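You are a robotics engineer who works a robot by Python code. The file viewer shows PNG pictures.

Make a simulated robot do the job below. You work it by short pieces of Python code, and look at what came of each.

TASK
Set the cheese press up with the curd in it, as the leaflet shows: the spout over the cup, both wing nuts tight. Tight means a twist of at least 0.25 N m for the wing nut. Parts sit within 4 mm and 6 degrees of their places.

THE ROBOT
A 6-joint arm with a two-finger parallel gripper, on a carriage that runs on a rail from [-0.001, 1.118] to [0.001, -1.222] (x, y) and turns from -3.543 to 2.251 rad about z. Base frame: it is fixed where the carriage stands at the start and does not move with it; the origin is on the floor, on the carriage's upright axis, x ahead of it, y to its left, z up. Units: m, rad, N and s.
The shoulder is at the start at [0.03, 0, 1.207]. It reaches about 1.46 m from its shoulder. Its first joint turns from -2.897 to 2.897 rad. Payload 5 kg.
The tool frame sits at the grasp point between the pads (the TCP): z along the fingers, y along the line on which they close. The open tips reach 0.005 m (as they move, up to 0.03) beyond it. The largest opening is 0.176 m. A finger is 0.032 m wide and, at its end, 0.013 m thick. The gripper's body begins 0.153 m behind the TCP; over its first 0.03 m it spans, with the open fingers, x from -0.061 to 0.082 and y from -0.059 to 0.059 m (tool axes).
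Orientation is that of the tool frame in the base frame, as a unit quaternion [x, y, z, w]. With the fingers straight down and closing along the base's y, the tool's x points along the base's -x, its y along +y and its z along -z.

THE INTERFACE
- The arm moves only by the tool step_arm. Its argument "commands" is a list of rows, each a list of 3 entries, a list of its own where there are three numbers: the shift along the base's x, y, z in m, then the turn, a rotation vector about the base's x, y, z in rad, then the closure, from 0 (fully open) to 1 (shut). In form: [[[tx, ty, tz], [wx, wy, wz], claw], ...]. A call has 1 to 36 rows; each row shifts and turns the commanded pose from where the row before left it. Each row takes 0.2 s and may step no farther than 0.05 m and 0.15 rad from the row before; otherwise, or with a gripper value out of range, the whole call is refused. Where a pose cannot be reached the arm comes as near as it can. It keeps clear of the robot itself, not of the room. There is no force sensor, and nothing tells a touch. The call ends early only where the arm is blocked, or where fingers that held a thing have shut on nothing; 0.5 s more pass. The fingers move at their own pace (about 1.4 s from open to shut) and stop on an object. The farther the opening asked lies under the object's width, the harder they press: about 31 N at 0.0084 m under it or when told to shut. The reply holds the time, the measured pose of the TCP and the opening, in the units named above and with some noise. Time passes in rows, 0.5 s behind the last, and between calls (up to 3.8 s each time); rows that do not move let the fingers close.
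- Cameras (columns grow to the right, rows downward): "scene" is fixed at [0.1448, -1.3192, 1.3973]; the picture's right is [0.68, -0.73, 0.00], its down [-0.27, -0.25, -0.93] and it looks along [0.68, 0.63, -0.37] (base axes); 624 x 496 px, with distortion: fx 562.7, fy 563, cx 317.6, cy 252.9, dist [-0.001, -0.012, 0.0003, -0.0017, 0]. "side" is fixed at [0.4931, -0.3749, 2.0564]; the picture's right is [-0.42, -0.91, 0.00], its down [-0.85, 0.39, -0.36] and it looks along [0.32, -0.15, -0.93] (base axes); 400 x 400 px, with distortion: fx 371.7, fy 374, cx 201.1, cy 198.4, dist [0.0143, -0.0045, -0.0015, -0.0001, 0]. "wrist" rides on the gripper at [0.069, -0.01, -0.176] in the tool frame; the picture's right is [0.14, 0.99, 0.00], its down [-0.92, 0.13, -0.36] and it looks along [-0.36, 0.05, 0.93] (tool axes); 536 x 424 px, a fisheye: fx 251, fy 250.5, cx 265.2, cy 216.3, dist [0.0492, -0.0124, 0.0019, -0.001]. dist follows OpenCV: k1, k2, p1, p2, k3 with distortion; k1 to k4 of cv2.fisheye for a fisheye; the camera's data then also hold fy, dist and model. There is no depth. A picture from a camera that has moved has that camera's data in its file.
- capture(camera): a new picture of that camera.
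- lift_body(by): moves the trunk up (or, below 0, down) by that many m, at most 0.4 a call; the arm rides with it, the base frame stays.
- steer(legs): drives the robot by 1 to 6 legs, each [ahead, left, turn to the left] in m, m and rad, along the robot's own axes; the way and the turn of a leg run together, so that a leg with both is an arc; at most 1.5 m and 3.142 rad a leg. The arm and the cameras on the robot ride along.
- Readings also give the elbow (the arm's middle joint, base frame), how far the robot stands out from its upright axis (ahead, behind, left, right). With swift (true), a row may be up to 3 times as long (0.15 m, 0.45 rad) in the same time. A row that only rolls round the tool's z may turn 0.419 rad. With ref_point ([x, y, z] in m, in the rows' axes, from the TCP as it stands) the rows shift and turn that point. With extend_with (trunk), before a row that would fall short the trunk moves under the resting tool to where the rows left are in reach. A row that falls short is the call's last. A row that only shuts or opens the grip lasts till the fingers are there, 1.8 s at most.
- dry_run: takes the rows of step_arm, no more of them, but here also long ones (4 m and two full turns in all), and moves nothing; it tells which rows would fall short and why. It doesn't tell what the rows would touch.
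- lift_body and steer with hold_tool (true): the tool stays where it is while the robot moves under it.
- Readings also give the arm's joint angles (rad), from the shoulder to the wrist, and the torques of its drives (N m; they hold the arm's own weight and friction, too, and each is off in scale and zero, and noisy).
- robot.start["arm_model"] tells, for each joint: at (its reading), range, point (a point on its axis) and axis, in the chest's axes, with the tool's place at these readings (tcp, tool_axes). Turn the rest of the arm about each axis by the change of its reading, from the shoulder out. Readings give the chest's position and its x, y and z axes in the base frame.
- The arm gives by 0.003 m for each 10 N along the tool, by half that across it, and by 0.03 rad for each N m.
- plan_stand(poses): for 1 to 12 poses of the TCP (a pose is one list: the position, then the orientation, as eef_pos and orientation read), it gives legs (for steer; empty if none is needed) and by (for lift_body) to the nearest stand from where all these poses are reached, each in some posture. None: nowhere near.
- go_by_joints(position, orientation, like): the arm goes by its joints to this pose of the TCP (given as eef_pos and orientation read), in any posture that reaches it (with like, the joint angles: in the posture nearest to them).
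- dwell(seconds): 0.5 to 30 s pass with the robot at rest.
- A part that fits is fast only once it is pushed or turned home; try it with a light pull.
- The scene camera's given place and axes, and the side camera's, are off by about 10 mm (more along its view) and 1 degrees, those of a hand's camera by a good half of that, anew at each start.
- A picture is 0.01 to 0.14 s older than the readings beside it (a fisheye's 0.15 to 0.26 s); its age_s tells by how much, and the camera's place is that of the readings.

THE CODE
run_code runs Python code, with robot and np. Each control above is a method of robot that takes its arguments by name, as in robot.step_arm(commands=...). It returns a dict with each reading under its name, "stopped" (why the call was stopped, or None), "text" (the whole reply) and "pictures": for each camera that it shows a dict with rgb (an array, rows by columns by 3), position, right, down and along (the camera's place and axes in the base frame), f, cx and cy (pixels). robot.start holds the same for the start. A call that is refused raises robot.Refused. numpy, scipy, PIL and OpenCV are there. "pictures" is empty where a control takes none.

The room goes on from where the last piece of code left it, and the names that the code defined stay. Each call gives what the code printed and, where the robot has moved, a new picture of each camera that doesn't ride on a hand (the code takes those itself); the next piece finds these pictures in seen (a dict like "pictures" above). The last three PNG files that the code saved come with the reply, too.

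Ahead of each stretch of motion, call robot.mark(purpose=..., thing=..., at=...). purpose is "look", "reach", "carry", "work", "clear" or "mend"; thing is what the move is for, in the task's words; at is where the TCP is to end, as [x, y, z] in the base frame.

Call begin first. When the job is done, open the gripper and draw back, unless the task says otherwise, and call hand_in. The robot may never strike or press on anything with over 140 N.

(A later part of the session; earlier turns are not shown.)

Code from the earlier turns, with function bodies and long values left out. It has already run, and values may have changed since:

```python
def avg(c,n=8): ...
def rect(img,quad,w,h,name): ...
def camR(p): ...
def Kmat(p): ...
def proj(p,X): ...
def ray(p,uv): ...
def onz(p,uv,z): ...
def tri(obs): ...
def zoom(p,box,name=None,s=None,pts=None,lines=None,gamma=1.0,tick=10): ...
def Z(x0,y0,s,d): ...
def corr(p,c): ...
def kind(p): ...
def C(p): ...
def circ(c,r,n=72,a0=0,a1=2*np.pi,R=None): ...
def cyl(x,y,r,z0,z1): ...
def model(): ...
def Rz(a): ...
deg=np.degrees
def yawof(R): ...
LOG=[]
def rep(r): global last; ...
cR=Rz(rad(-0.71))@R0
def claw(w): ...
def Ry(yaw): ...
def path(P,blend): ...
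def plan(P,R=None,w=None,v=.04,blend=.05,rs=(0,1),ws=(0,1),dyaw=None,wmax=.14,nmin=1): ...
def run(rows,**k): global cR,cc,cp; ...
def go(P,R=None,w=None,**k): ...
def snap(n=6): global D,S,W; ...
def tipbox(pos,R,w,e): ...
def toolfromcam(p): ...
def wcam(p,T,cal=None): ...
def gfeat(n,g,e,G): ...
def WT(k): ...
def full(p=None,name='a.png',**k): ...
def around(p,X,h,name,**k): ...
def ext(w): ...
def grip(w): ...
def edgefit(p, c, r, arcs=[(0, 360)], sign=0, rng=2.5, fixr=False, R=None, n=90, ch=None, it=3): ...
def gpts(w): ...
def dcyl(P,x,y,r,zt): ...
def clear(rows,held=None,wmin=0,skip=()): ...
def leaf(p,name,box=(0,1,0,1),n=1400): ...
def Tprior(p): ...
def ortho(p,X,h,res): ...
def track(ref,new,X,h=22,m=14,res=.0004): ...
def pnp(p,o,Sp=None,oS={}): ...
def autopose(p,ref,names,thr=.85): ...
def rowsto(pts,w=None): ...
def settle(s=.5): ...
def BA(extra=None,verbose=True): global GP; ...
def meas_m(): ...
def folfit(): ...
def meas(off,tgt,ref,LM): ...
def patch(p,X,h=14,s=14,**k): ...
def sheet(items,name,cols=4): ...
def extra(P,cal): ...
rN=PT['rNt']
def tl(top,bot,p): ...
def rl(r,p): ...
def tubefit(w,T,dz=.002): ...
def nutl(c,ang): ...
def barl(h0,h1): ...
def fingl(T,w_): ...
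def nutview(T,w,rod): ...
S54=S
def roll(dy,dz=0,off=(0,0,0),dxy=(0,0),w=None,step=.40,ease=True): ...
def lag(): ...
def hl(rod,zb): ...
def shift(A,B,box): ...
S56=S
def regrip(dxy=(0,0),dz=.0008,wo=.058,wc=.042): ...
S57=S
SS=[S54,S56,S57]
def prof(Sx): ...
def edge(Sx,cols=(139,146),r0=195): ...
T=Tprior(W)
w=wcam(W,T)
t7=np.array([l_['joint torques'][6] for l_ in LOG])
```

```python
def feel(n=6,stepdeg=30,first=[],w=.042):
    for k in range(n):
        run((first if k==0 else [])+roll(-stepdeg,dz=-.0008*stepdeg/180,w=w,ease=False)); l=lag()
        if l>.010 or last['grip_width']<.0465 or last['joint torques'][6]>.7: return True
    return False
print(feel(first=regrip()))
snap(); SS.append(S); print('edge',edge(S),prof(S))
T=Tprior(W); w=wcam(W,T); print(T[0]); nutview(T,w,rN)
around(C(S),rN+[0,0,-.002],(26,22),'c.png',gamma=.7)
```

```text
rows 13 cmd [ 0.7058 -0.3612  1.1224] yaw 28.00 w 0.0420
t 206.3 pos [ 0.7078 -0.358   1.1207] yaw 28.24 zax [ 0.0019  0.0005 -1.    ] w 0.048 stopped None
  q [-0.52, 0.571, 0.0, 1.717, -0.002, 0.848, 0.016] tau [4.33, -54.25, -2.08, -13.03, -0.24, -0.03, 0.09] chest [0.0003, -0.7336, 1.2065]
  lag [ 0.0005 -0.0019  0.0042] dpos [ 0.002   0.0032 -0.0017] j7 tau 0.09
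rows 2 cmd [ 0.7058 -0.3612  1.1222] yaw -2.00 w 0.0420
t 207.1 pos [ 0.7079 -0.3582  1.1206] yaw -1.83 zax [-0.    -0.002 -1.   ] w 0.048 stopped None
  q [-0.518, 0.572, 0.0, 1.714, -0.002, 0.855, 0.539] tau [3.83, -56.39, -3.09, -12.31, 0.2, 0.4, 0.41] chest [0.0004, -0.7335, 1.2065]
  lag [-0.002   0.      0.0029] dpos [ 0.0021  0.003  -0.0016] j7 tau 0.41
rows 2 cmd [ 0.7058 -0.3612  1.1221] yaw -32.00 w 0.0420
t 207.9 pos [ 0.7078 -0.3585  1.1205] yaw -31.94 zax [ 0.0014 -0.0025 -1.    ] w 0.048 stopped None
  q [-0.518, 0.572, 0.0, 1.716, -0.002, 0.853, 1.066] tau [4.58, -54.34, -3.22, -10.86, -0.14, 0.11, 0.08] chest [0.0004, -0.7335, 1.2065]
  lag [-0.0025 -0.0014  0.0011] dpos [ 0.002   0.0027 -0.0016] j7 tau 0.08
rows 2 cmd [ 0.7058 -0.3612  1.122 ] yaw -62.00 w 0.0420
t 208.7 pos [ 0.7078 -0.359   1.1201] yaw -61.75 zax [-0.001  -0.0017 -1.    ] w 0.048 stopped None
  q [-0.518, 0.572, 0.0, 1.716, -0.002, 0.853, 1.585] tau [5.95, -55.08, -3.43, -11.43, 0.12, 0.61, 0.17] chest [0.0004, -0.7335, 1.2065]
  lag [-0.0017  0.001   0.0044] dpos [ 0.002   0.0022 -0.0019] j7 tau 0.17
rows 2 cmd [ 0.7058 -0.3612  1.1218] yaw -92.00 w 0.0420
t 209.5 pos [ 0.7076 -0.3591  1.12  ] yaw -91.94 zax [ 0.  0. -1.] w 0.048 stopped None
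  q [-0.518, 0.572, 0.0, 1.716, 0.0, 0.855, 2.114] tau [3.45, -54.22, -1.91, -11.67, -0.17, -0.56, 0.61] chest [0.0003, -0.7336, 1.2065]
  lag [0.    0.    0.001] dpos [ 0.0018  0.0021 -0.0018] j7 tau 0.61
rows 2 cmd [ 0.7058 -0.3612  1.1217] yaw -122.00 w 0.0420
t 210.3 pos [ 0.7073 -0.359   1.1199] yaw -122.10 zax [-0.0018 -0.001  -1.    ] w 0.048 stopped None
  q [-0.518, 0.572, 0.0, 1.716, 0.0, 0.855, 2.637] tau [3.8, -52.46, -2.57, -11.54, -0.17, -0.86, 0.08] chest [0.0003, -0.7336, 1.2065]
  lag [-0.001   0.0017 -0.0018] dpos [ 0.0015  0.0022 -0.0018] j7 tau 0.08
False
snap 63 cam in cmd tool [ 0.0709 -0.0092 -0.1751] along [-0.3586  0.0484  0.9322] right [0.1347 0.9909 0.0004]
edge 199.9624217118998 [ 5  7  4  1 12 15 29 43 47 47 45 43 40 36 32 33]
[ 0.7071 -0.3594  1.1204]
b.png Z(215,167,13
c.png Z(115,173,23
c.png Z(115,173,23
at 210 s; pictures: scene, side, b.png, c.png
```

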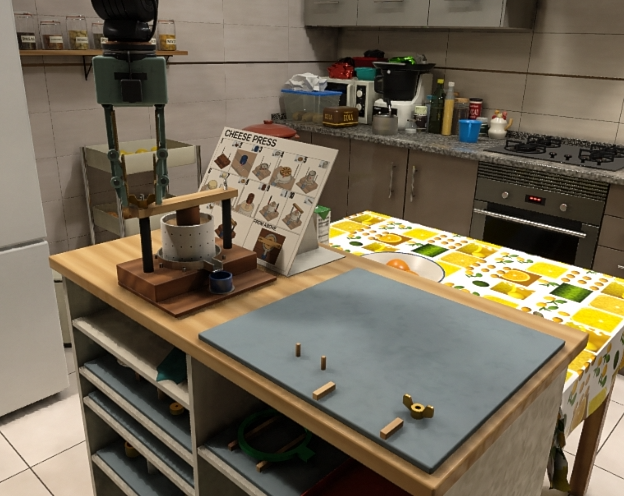

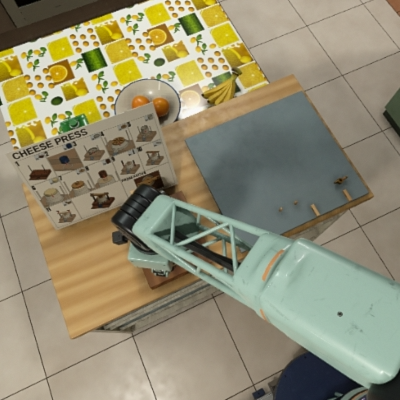

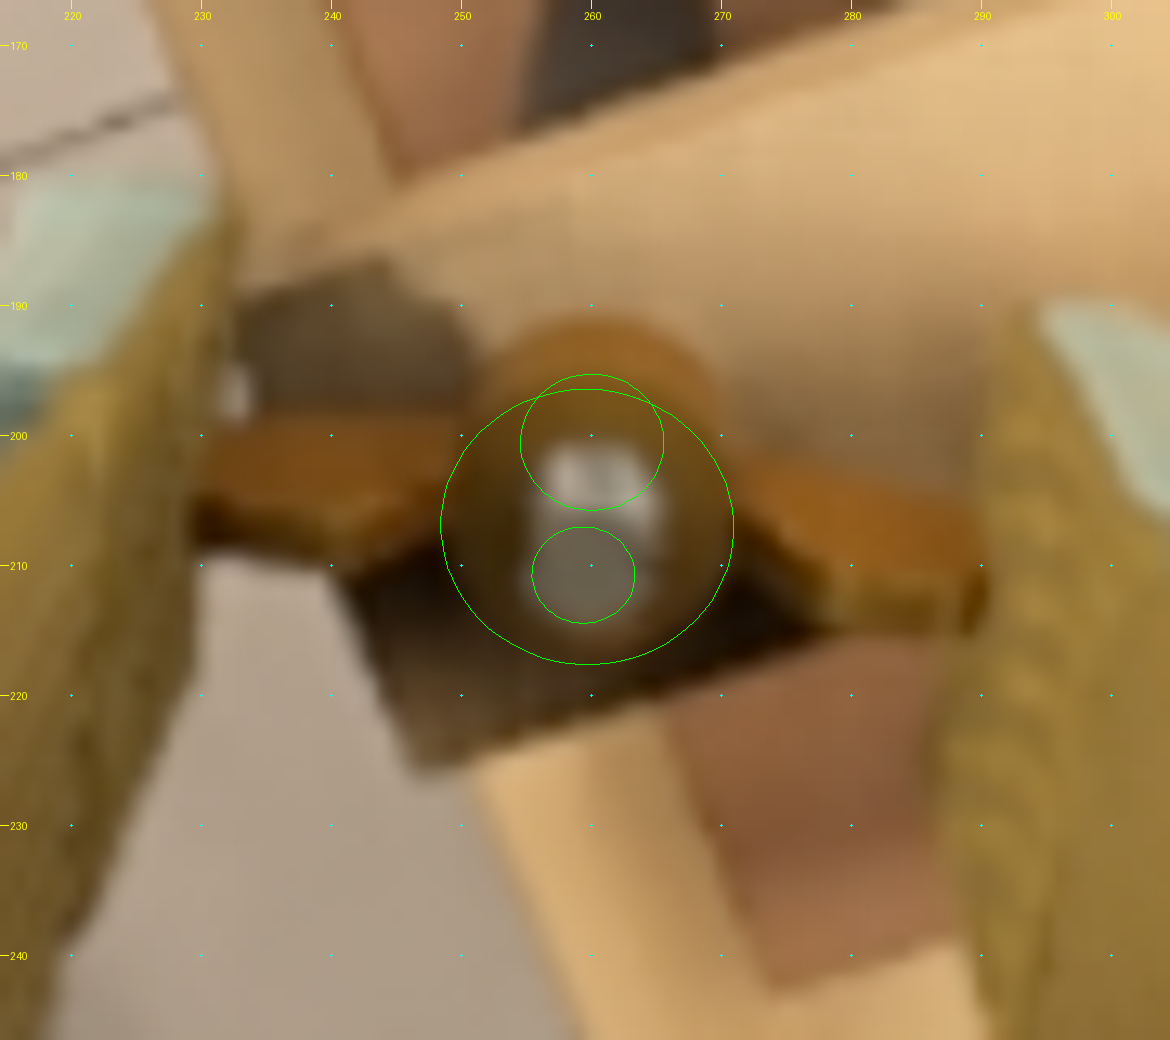

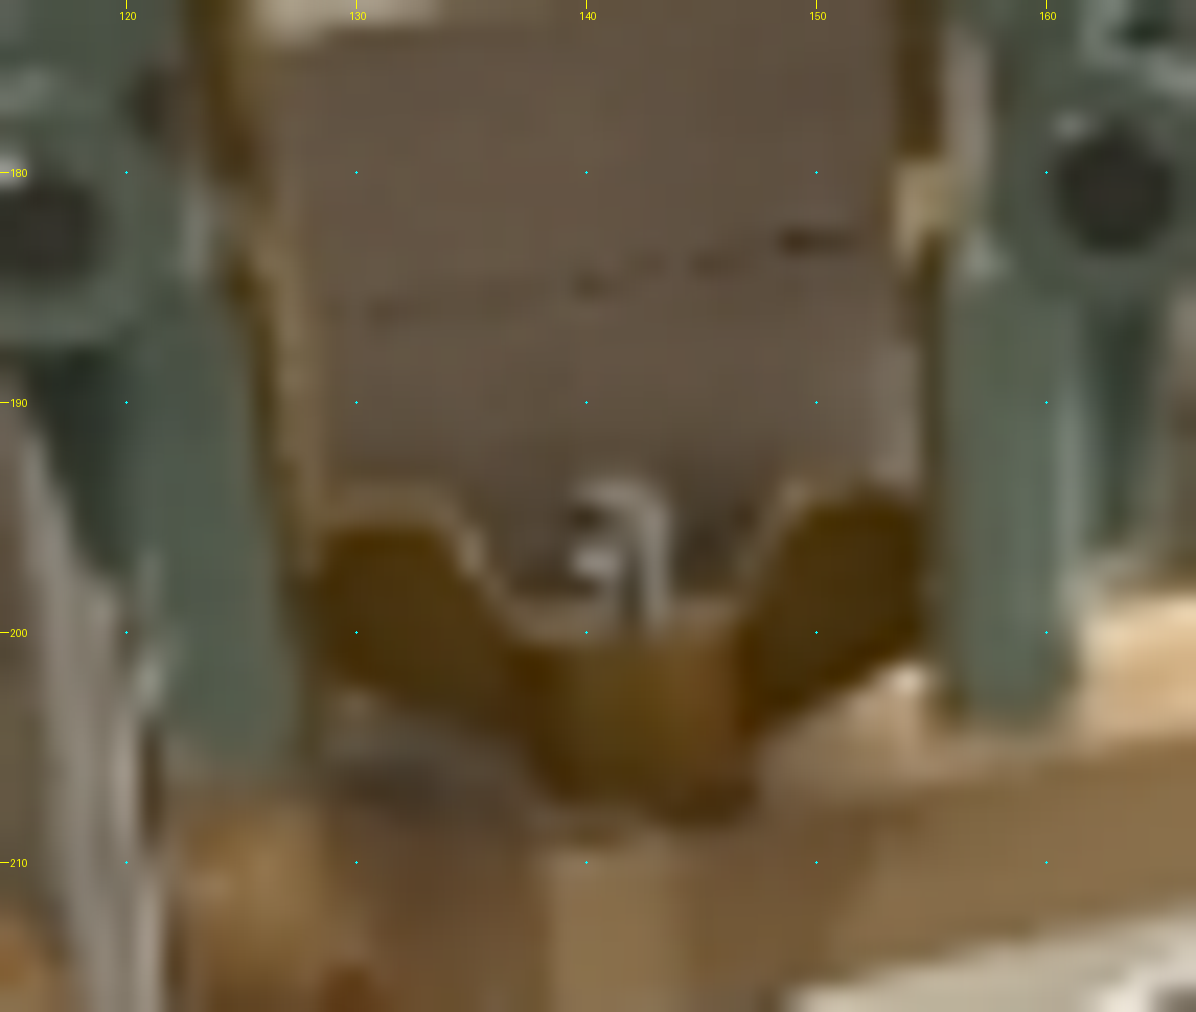

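```python
hit=feel(n=4,stepdeg=45,first=regrip()); print(hit)
snap(); SS.append(S); print('edge',edge(S),prof(S))
T=Tprior(W); w=wcam(W,T); print(T[0]); nutview(T,w,rN)
around(C(S),rN+[0,0,-.002],(26,22),'c.png',gamma=.7)
```

```text
rows 13 cmd [ 0.7058 -0.3612  1.1223] yaw 13.00 w 0.0420
t 214.8 pos [ 0.7076 -0.3587  1.1206] yaw 13.08 zax [-0.0037 -0.0024 -1.    ] w 0.0451 stopped None
  q [-0.518, 0.574, 0.0, 1.712, 0.0, 0.86, 0.279] tau [2.75, -57.01, -0.18, -15.23, -1.03, -0.81, -0.07] chest [0.0002, -0.7335, 1.2065]
  lag [-0.0024  0.0037  0.0015] dpos [ 0.0018  0.0025 -0.0017] j7 tau -0.07
True
snap 64 cam in cmd tool [ 0.0665 -0.0079 -0.175 ] along [-0.3546  0.0464  0.9338] right [0.1347 0.9909 0.0019]
edge 201.4125874125874 [ 5  5  0 -5 -8 -4 14 26 30 32 34 37 43 47 29 34]
[ 0.7075 -0.3593  1.1208]
b.png Z(215,167,13
c.png Z(115,173,23
c.png Z(115,173,23
at 215 s; pictures: scene, side, b.png, c.png
```

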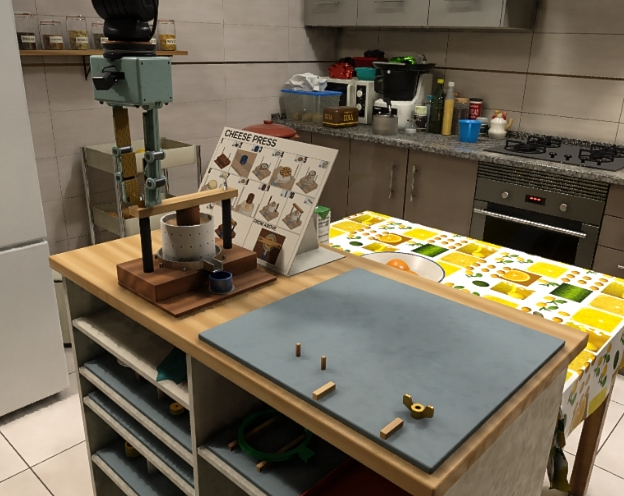

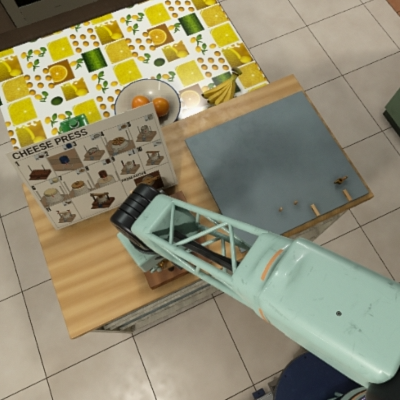

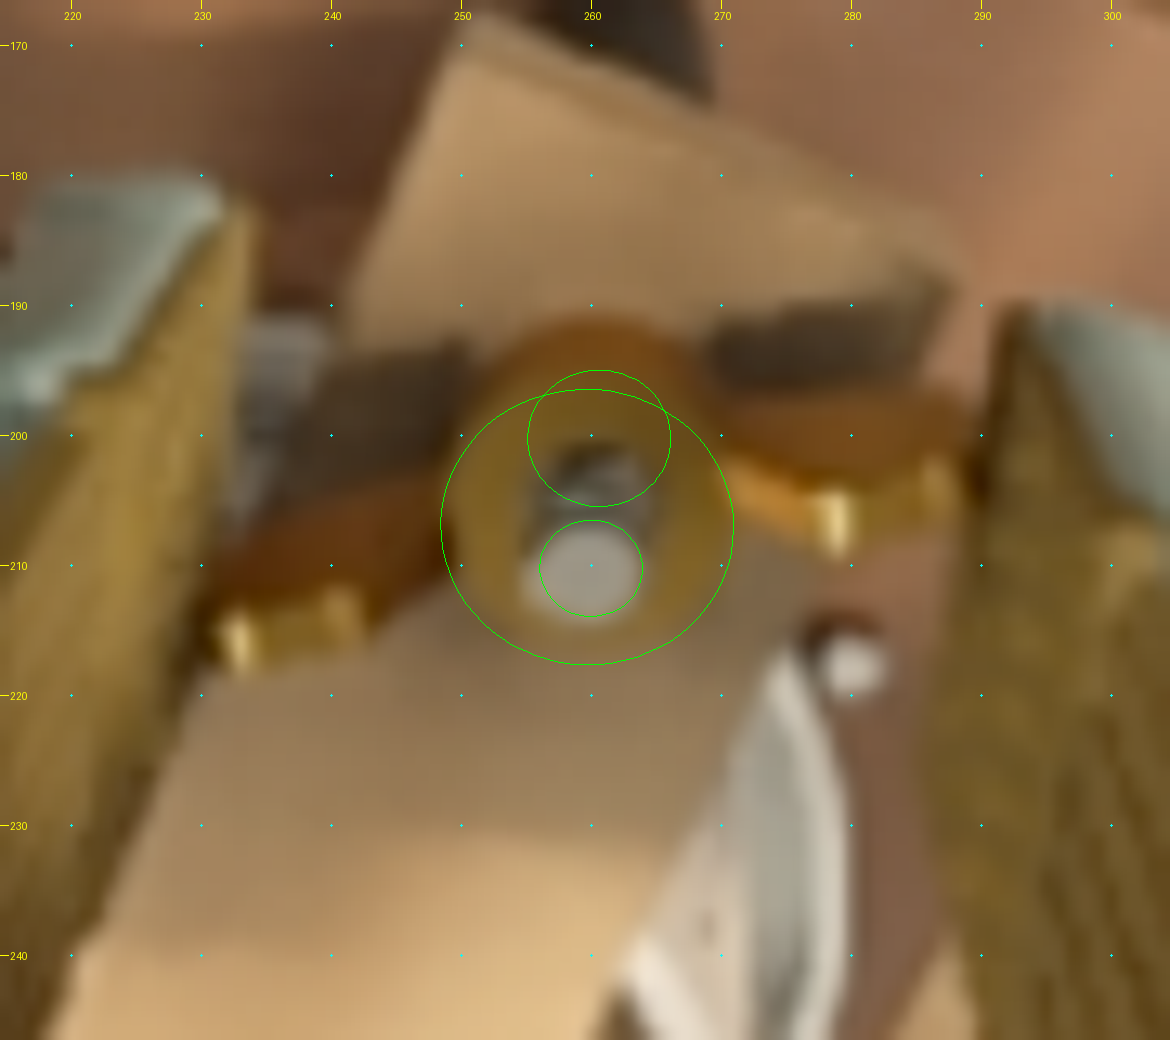

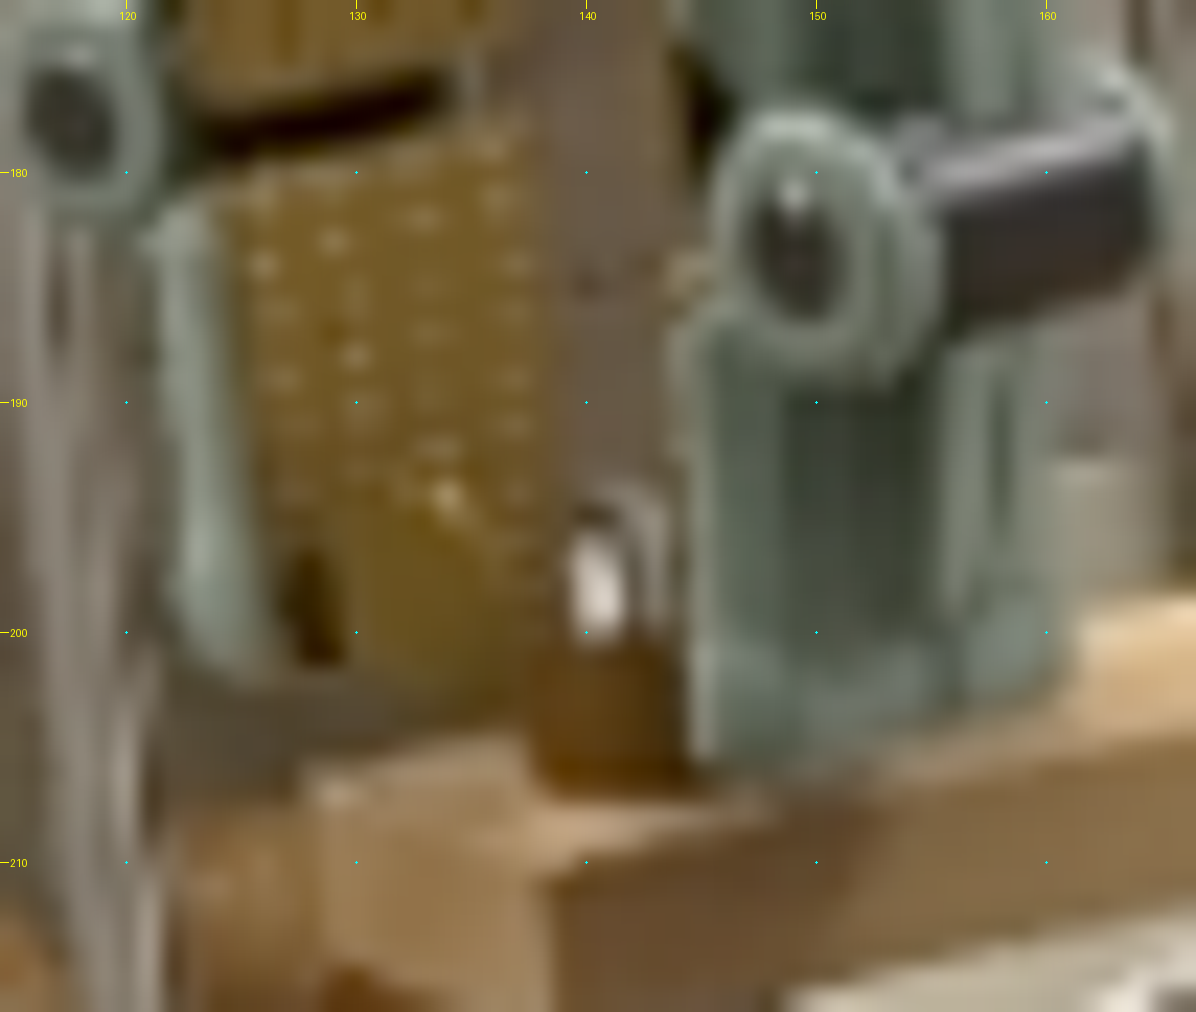

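```python
a=onz(w,(236.8,214.7),1.1055).ravel(); b=onz(w,(282.7,205.3),1.1055).ravel(); an=deg(np.arctan2(*(b-a)[1::-1]))-90; print(a,b,an); S64=S
run(grip(.054)+roll(an-deg(yawof(cR)),w=.054,ease=False)+grip(.036)+roll(-3,w=.036,ease=False)); lag()
settle(); lag(); snap()
T=Tprior(W); w=wcam(W,T); print(T[0]); nutview(T,w,rN)
```

```text
[ 0.717  -0.3745  1.1055] [ 0.6971 -0.3445  1.1055] 33.511636440153566
rows 4 cmd [ 0.7058 -0.3612  1.1223] yaw 30.51 w 0.0360
t 217.0 pos [ 0.7067 -0.3583  1.1202] yaw 31.32 zax [-0.0039 -0.0011 -1.    ] w 0.0479 stopped None
  q [-0.518, 0.574, 0.0, 1.71, 0.002, 0.862, -0.042] tau [6.35, -56.67, -2.51, -10.74, 0.57, -1.14, 0.32] chest [0.0003, -0.7336, 1.2065]
  lag [-0.0011  0.0039  0.0142] dpos [ 0.0009  0.0029 -0.0021] j7 tau 0.32
t 217.5 pos [ 0.7067 -0.3583  1.1201] yaw 31.10 zax [-0.0063  0.0003 -1.    ] w 0.0479 stopped None
  q [-0.518, 0.574, 0.0, 1.71, 0.002, 0.862, -0.038] tau [2.65, -54.57, -1.28, -13.82, 0.17, -0.58, 0.64] chest [0.0003, -0.7336, 1.2065]
  lag [0.0004 0.0063 0.0103] dpos [ 0.0009  0.0029 -0.0022] j7 tau 0.64
snap 65 cam in cmd tool [ 0.0662 -0.0104 -0.1758] along [-0.3551  0.0561  0.9331] right [ 0.1481  0.9889 -0.003 ]
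[ 0.7071 -0.359   1.121 ]
b.png Z(215,167,13
c.png Z(115,173,23
at 217 s; pictures: scene, side, b.png, c.png
```

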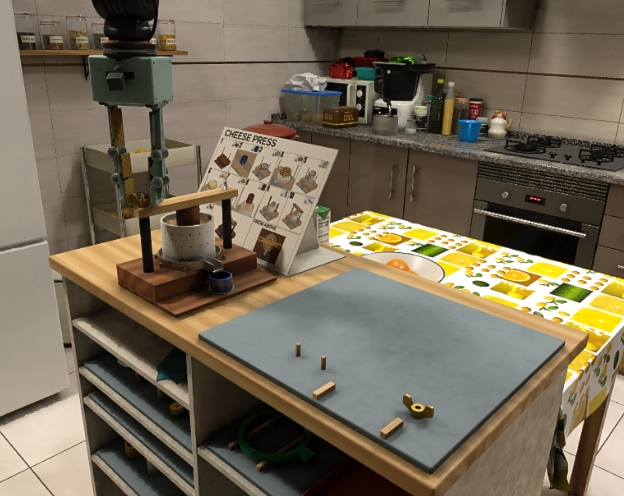

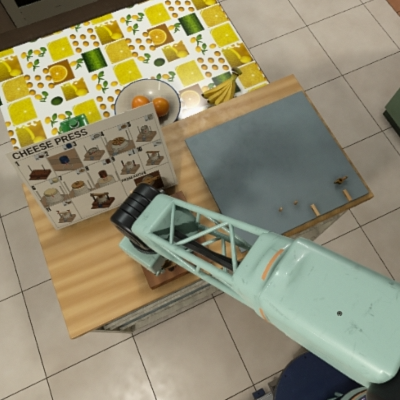

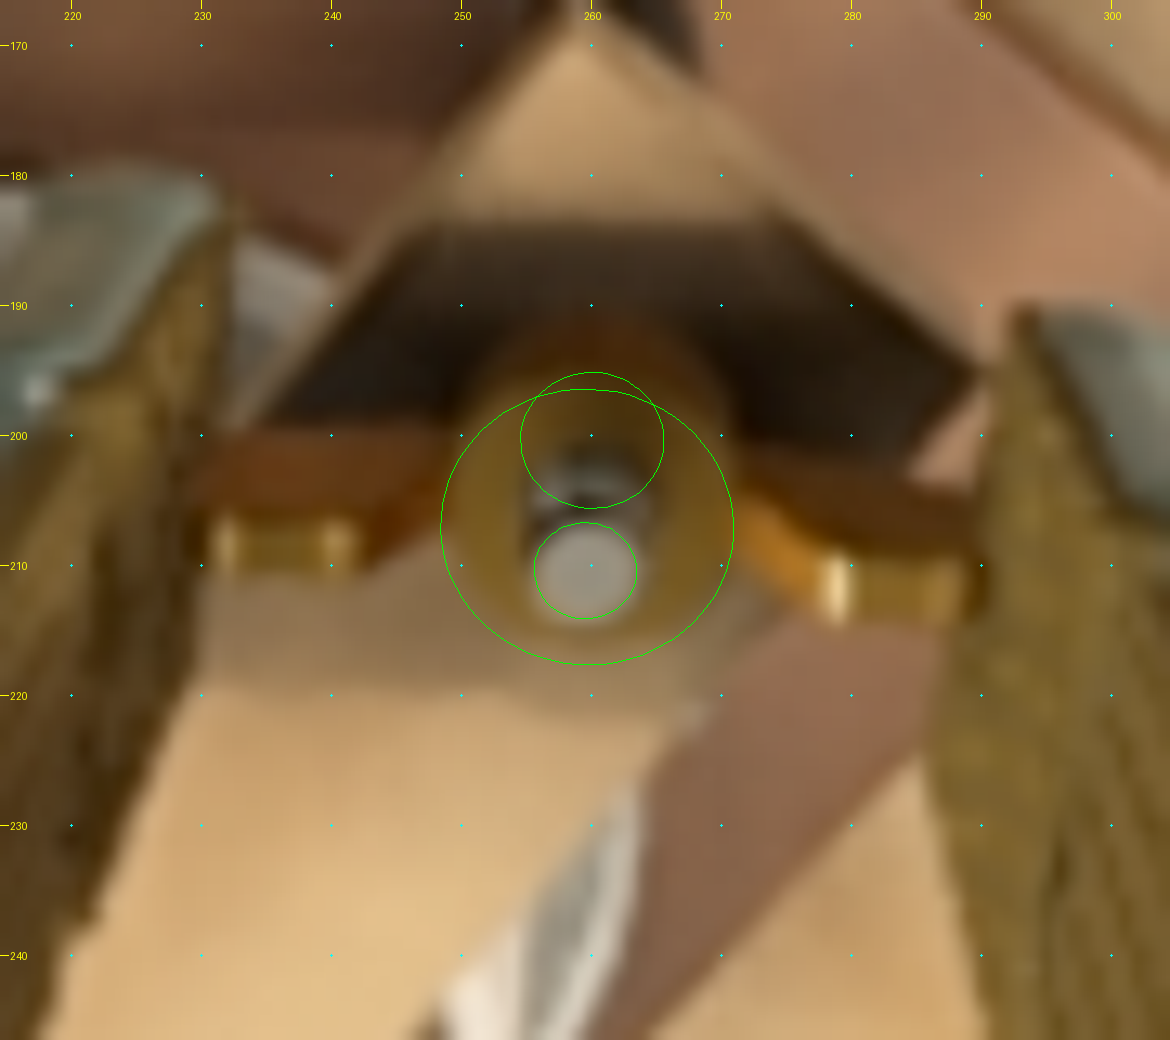

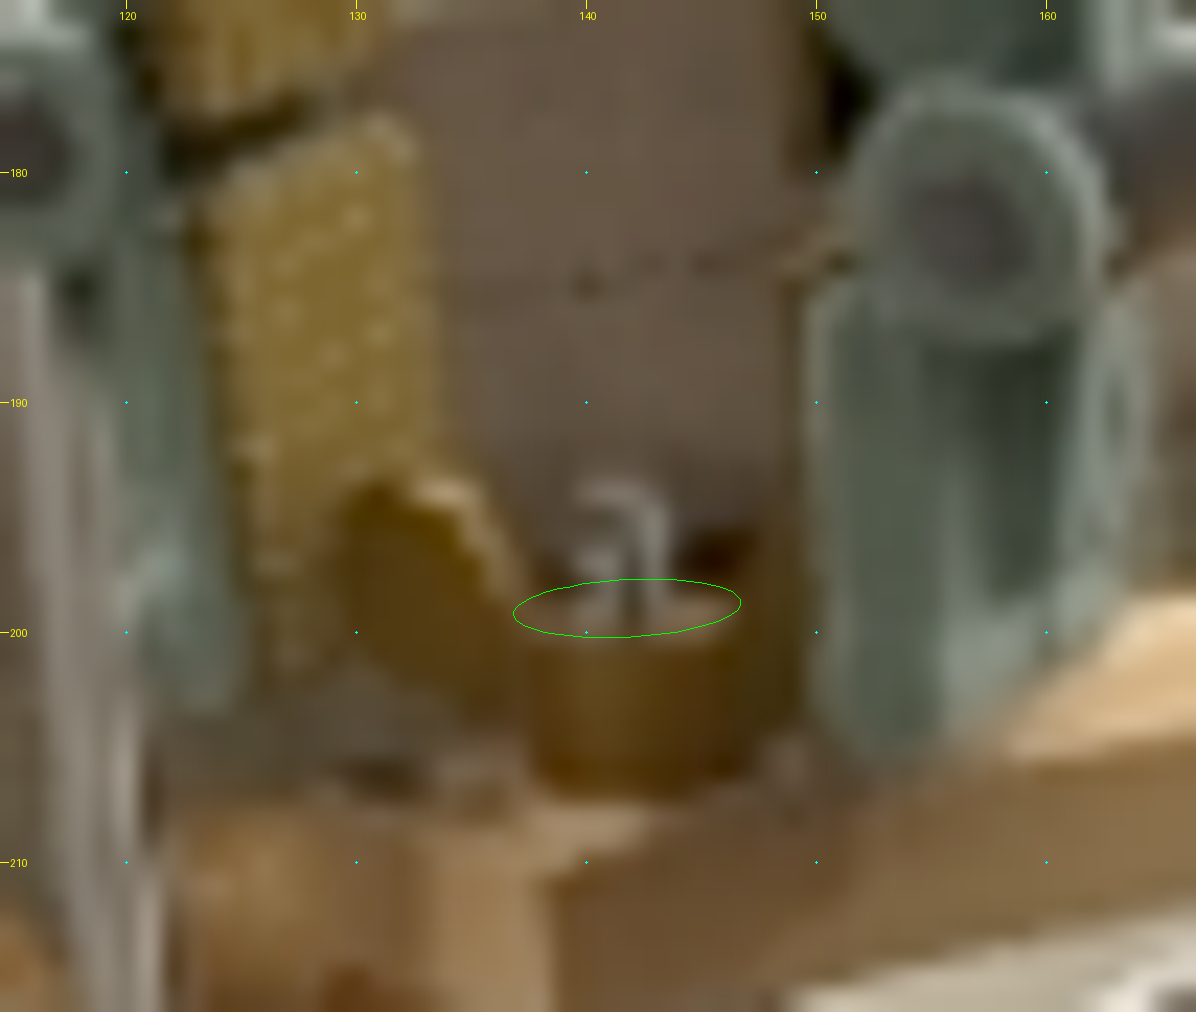

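```python
def wingang(w,p0,p1):
    a=onz(w,p0,1.1055).ravel(); b=onz(w,p1,1.1055).ravel(); return deg(np.arctan2(*(b-a)[1::-1]))-90
print(wingang(w,(236.8,208.2),(283,212.1))); W65=w
run(roll(-4,w=.036,ease=False)); lag(); snap()
T=Tprior(W); w=wcam(W,T); print(T[0]); nutview(T,w,rN)
```

```text
34.11661098249553
rows 1 cmd [ 0.7058 -0.3612  1.1223] yaw 26.51 w 0.0360
t 218.1 pos [ 0.7063 -0.3593  1.1211] yaw 26.71 zax [-0.0019 -0.0005 -1.    ] w 0.0479 stopped None
  q [-0.518, 0.571, 0.0, 1.716, 0.0, 0.855, 0.04] tau [5.85, -57.25, -2.77, -13.44, -1.48, -0.33, 0.53] chest [0.0003, -0.7334, 1.2065]
  lag [-0.0005  0.0019  0.0035] dpos [ 0.0005  0.0019 -0.0012] j7 tau 0.53
snap 66 cam in cmd tool [ 0.0668 -0.0095 -0.1752] along [-0.358   0.0504  0.9324] right [0.1413 0.99   0.0008]
[ 0.707  -0.3597  1.1213]
b.png Z(215,167,13
c.png Z(115,173,23
at 218 s; pictures: scene, side, b.png, c.png
```

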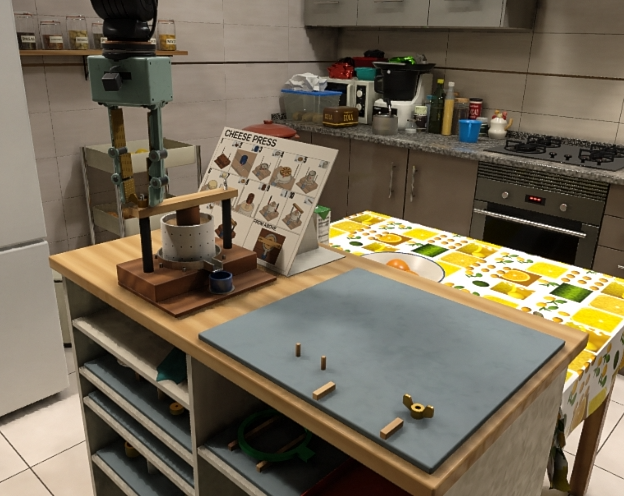

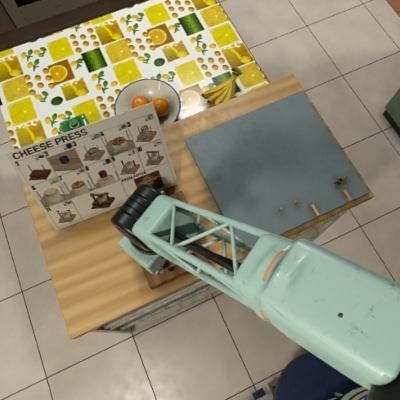

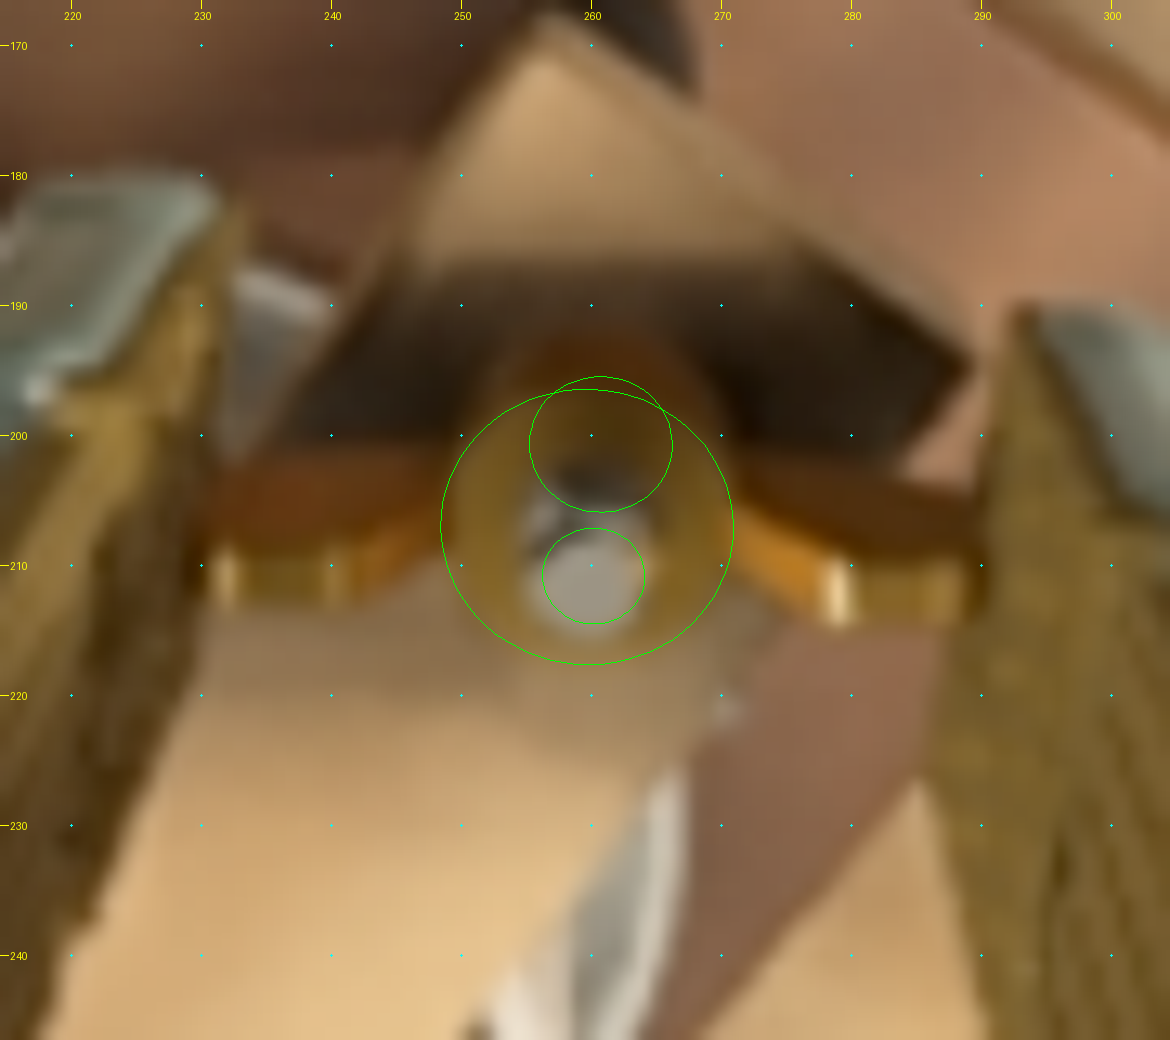

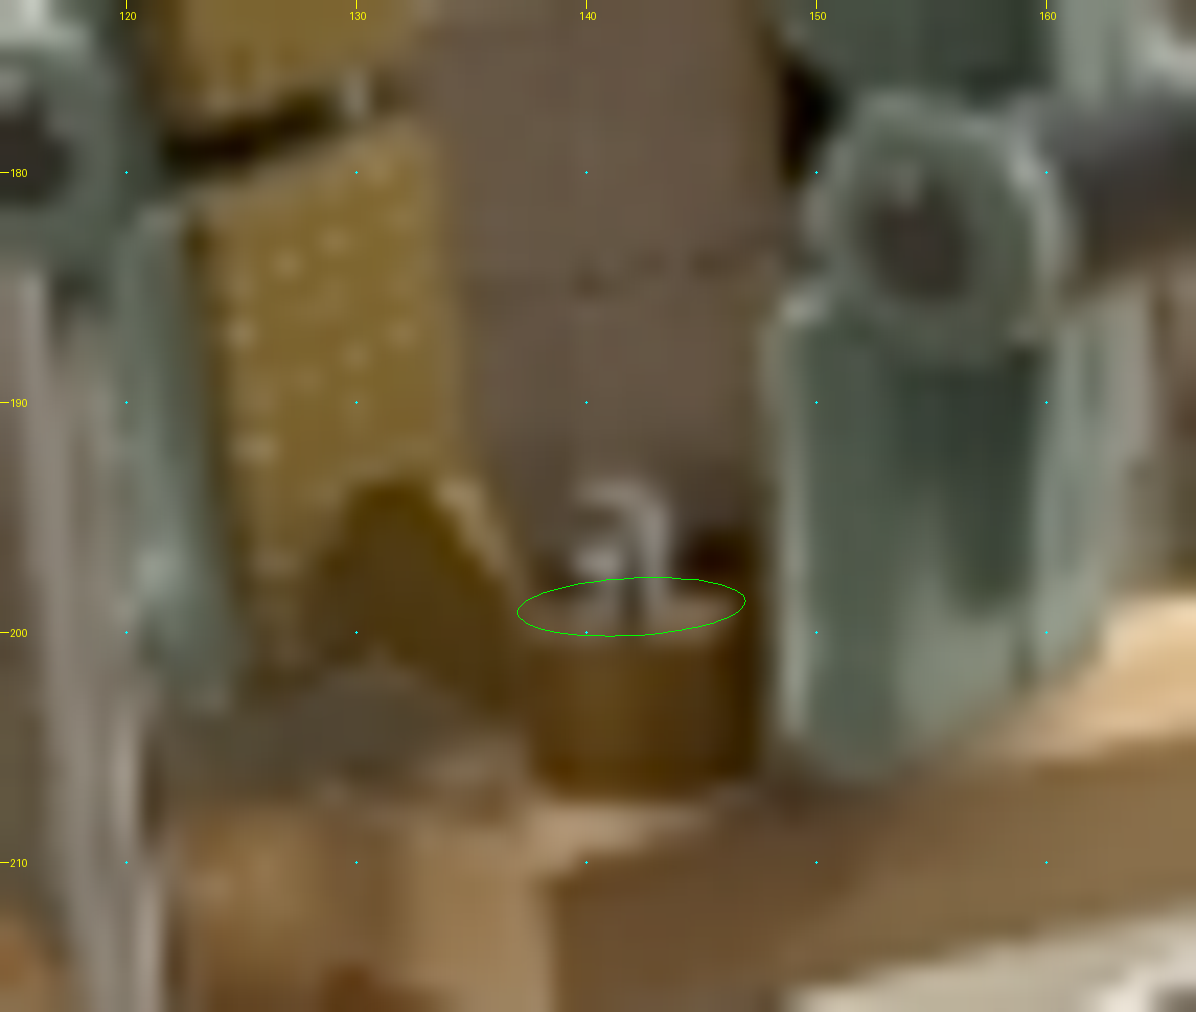

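```python
an=wingang(w,(236.8,210.8),(283,212.3)); print(an); S66=S
y0=deg(yawof(cR))
rows=grip(.055)+roll(an-95-y0,dz=-.002,w=.055)+grip(.020)+roll(-18,w=.020,ease=False,step=.16)
run(rows); lag(); snap()
T=Tprior(W); w=wcam(W,T); print(T[0]); nutview(T,w,rN)
```

```text
32.96489467802975
rows 9 cmd [ 0.7058 -0.3612  1.1203] yaw -80.04 w 0.0200
t 221.5 pos [ 0.708  -0.3605  1.1191] yaw -80.02 zax [-0.0043  0.001  -1.    ] w 0.0202 stopped None
  q [-0.517, 0.574, 0.0, 1.714, 0.003, 0.855, 1.899] tau [0.65, -55.98, -0.92, -12.2, 0.15, -0.99, 0.39] chest [0.0003, -0.7337, 1.2065]
  lag [0.001  0.0043 0.0002] dpos [ 0.0022  0.0007 -0.0012] j7 tau 0.39
snap 67 cam in cmd tool [ 0.0695 -0.006  -0.1755] along [-0.3578  0.0482  0.9326] right [0.1384 0.9904 0.0019]
[ 0.7085 -0.3603  1.1194]
b.png Z(215,167,13
c.png Z(115,173,23
at 222 s; pictures: scene, side, b.png, c.png
```

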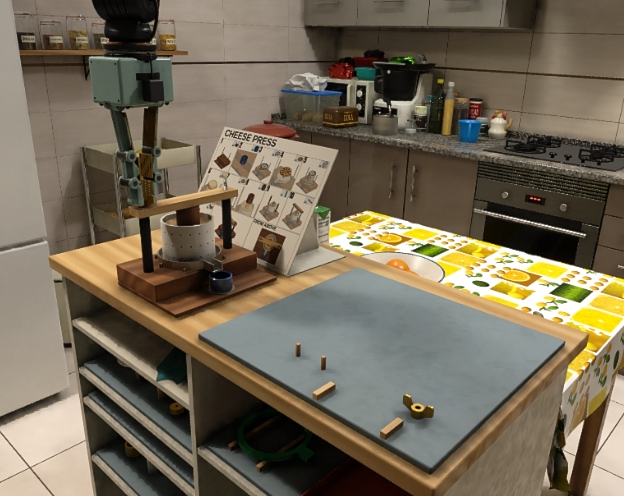

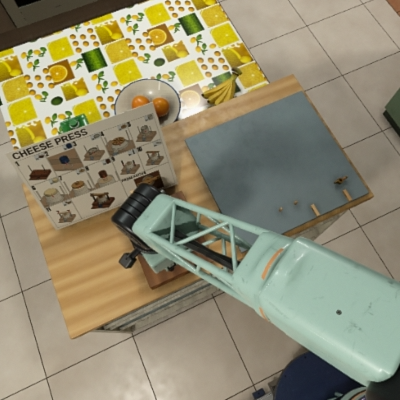

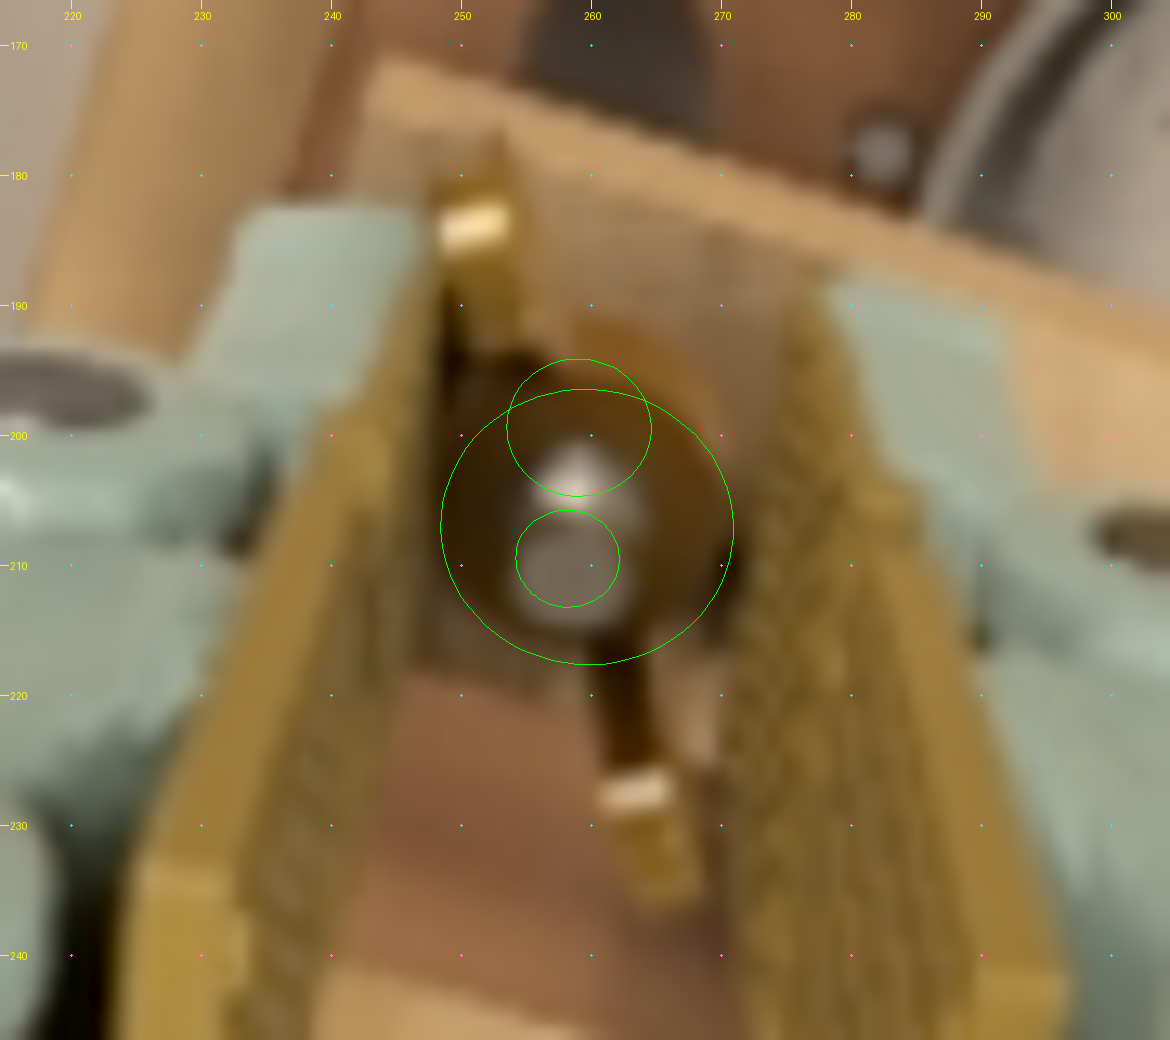

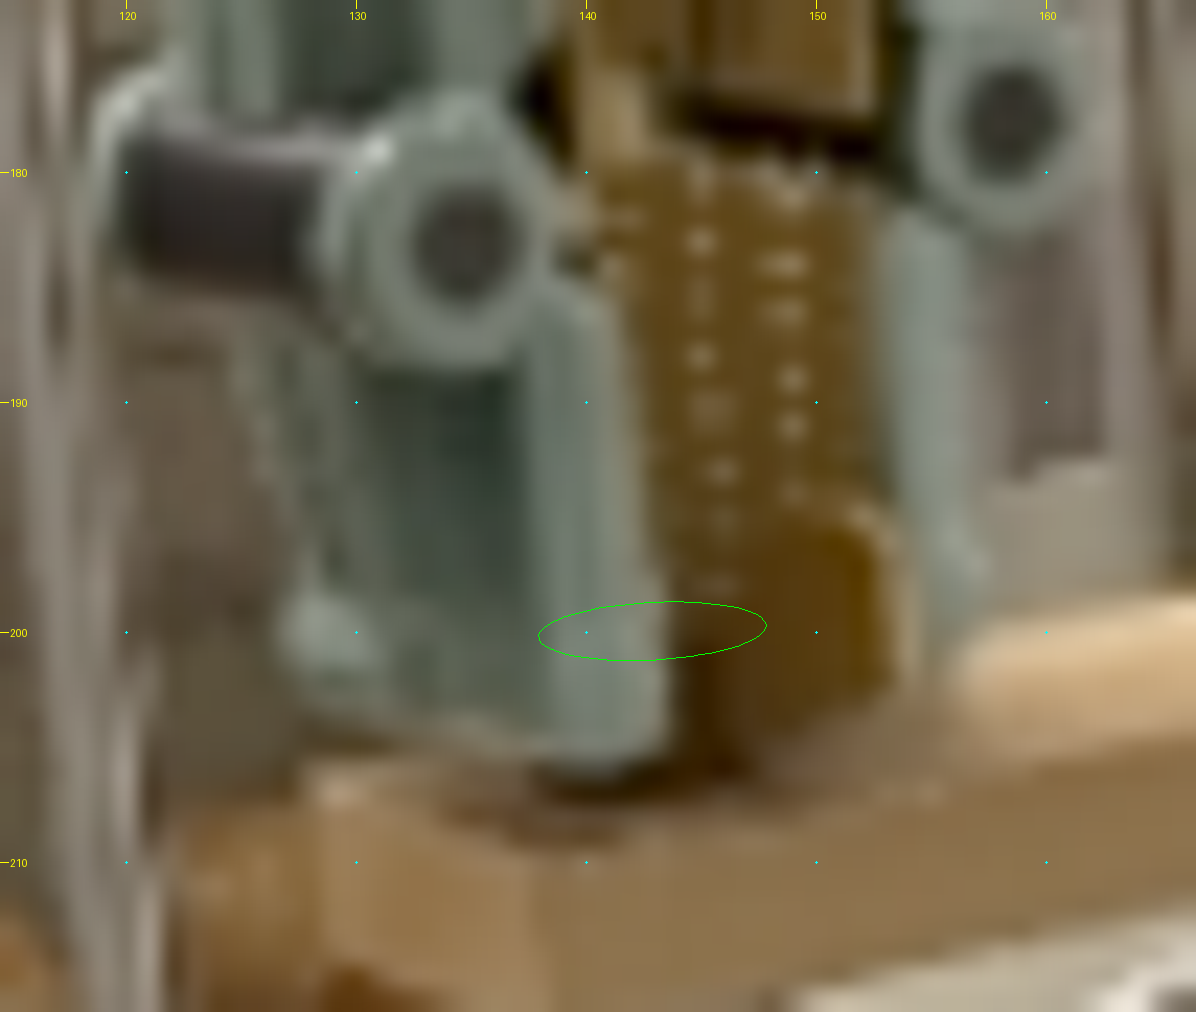

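```python
print(wingang(w,(251.8,188.5),(264.3,231.5)))
for k in range(4):
    run(roll(-8 if k==0 else -5,w=.020,ease=False,step=.08)); l=lag()
    if l>.017 or last['grip_width']>.0235 or last['joint torques'][6]>.95: break
snap()
T=Tprior(W); w=wcam(W,T); print(T[0]); nutview(T,w,rN)
```

```text
-147.06704255290455
rows 2 cmd [ 0.7058 -0.3612  1.1203] yaw -88.04 w 0.0200
t 222.7 pos [ 0.7076 -0.3608  1.1186] yaw -87.73 zax [-0.0057 -0.0001 -1.    ] w 0.0237 stopped None
  q [-0.517, 0.578, 0.0, 1.71, 0.003, 0.859, 2.033] tau [2.1, -53.24, -4.43, -12.07, 1.01, -1.92, 0.55] chest [0.0001, -0.7338, 1.2066]
  lag [-0.0001  0.0057  0.0053] dpos [ 0.0018  0.0004 -0.0017] j7 tau 0.55
snap 68 cam in cmd tool [ 0.0703 -0.0064 -0.1751] along [-0.3596  0.0465  0.932 ] right [0.144  0.9895 0.0063]
[ 0.708  -0.3605  1.119 ]
b.png Z(215,167,13
c.png Z(115,173,23
at 223 s; pictures: scene, side, b.png, c.png
```

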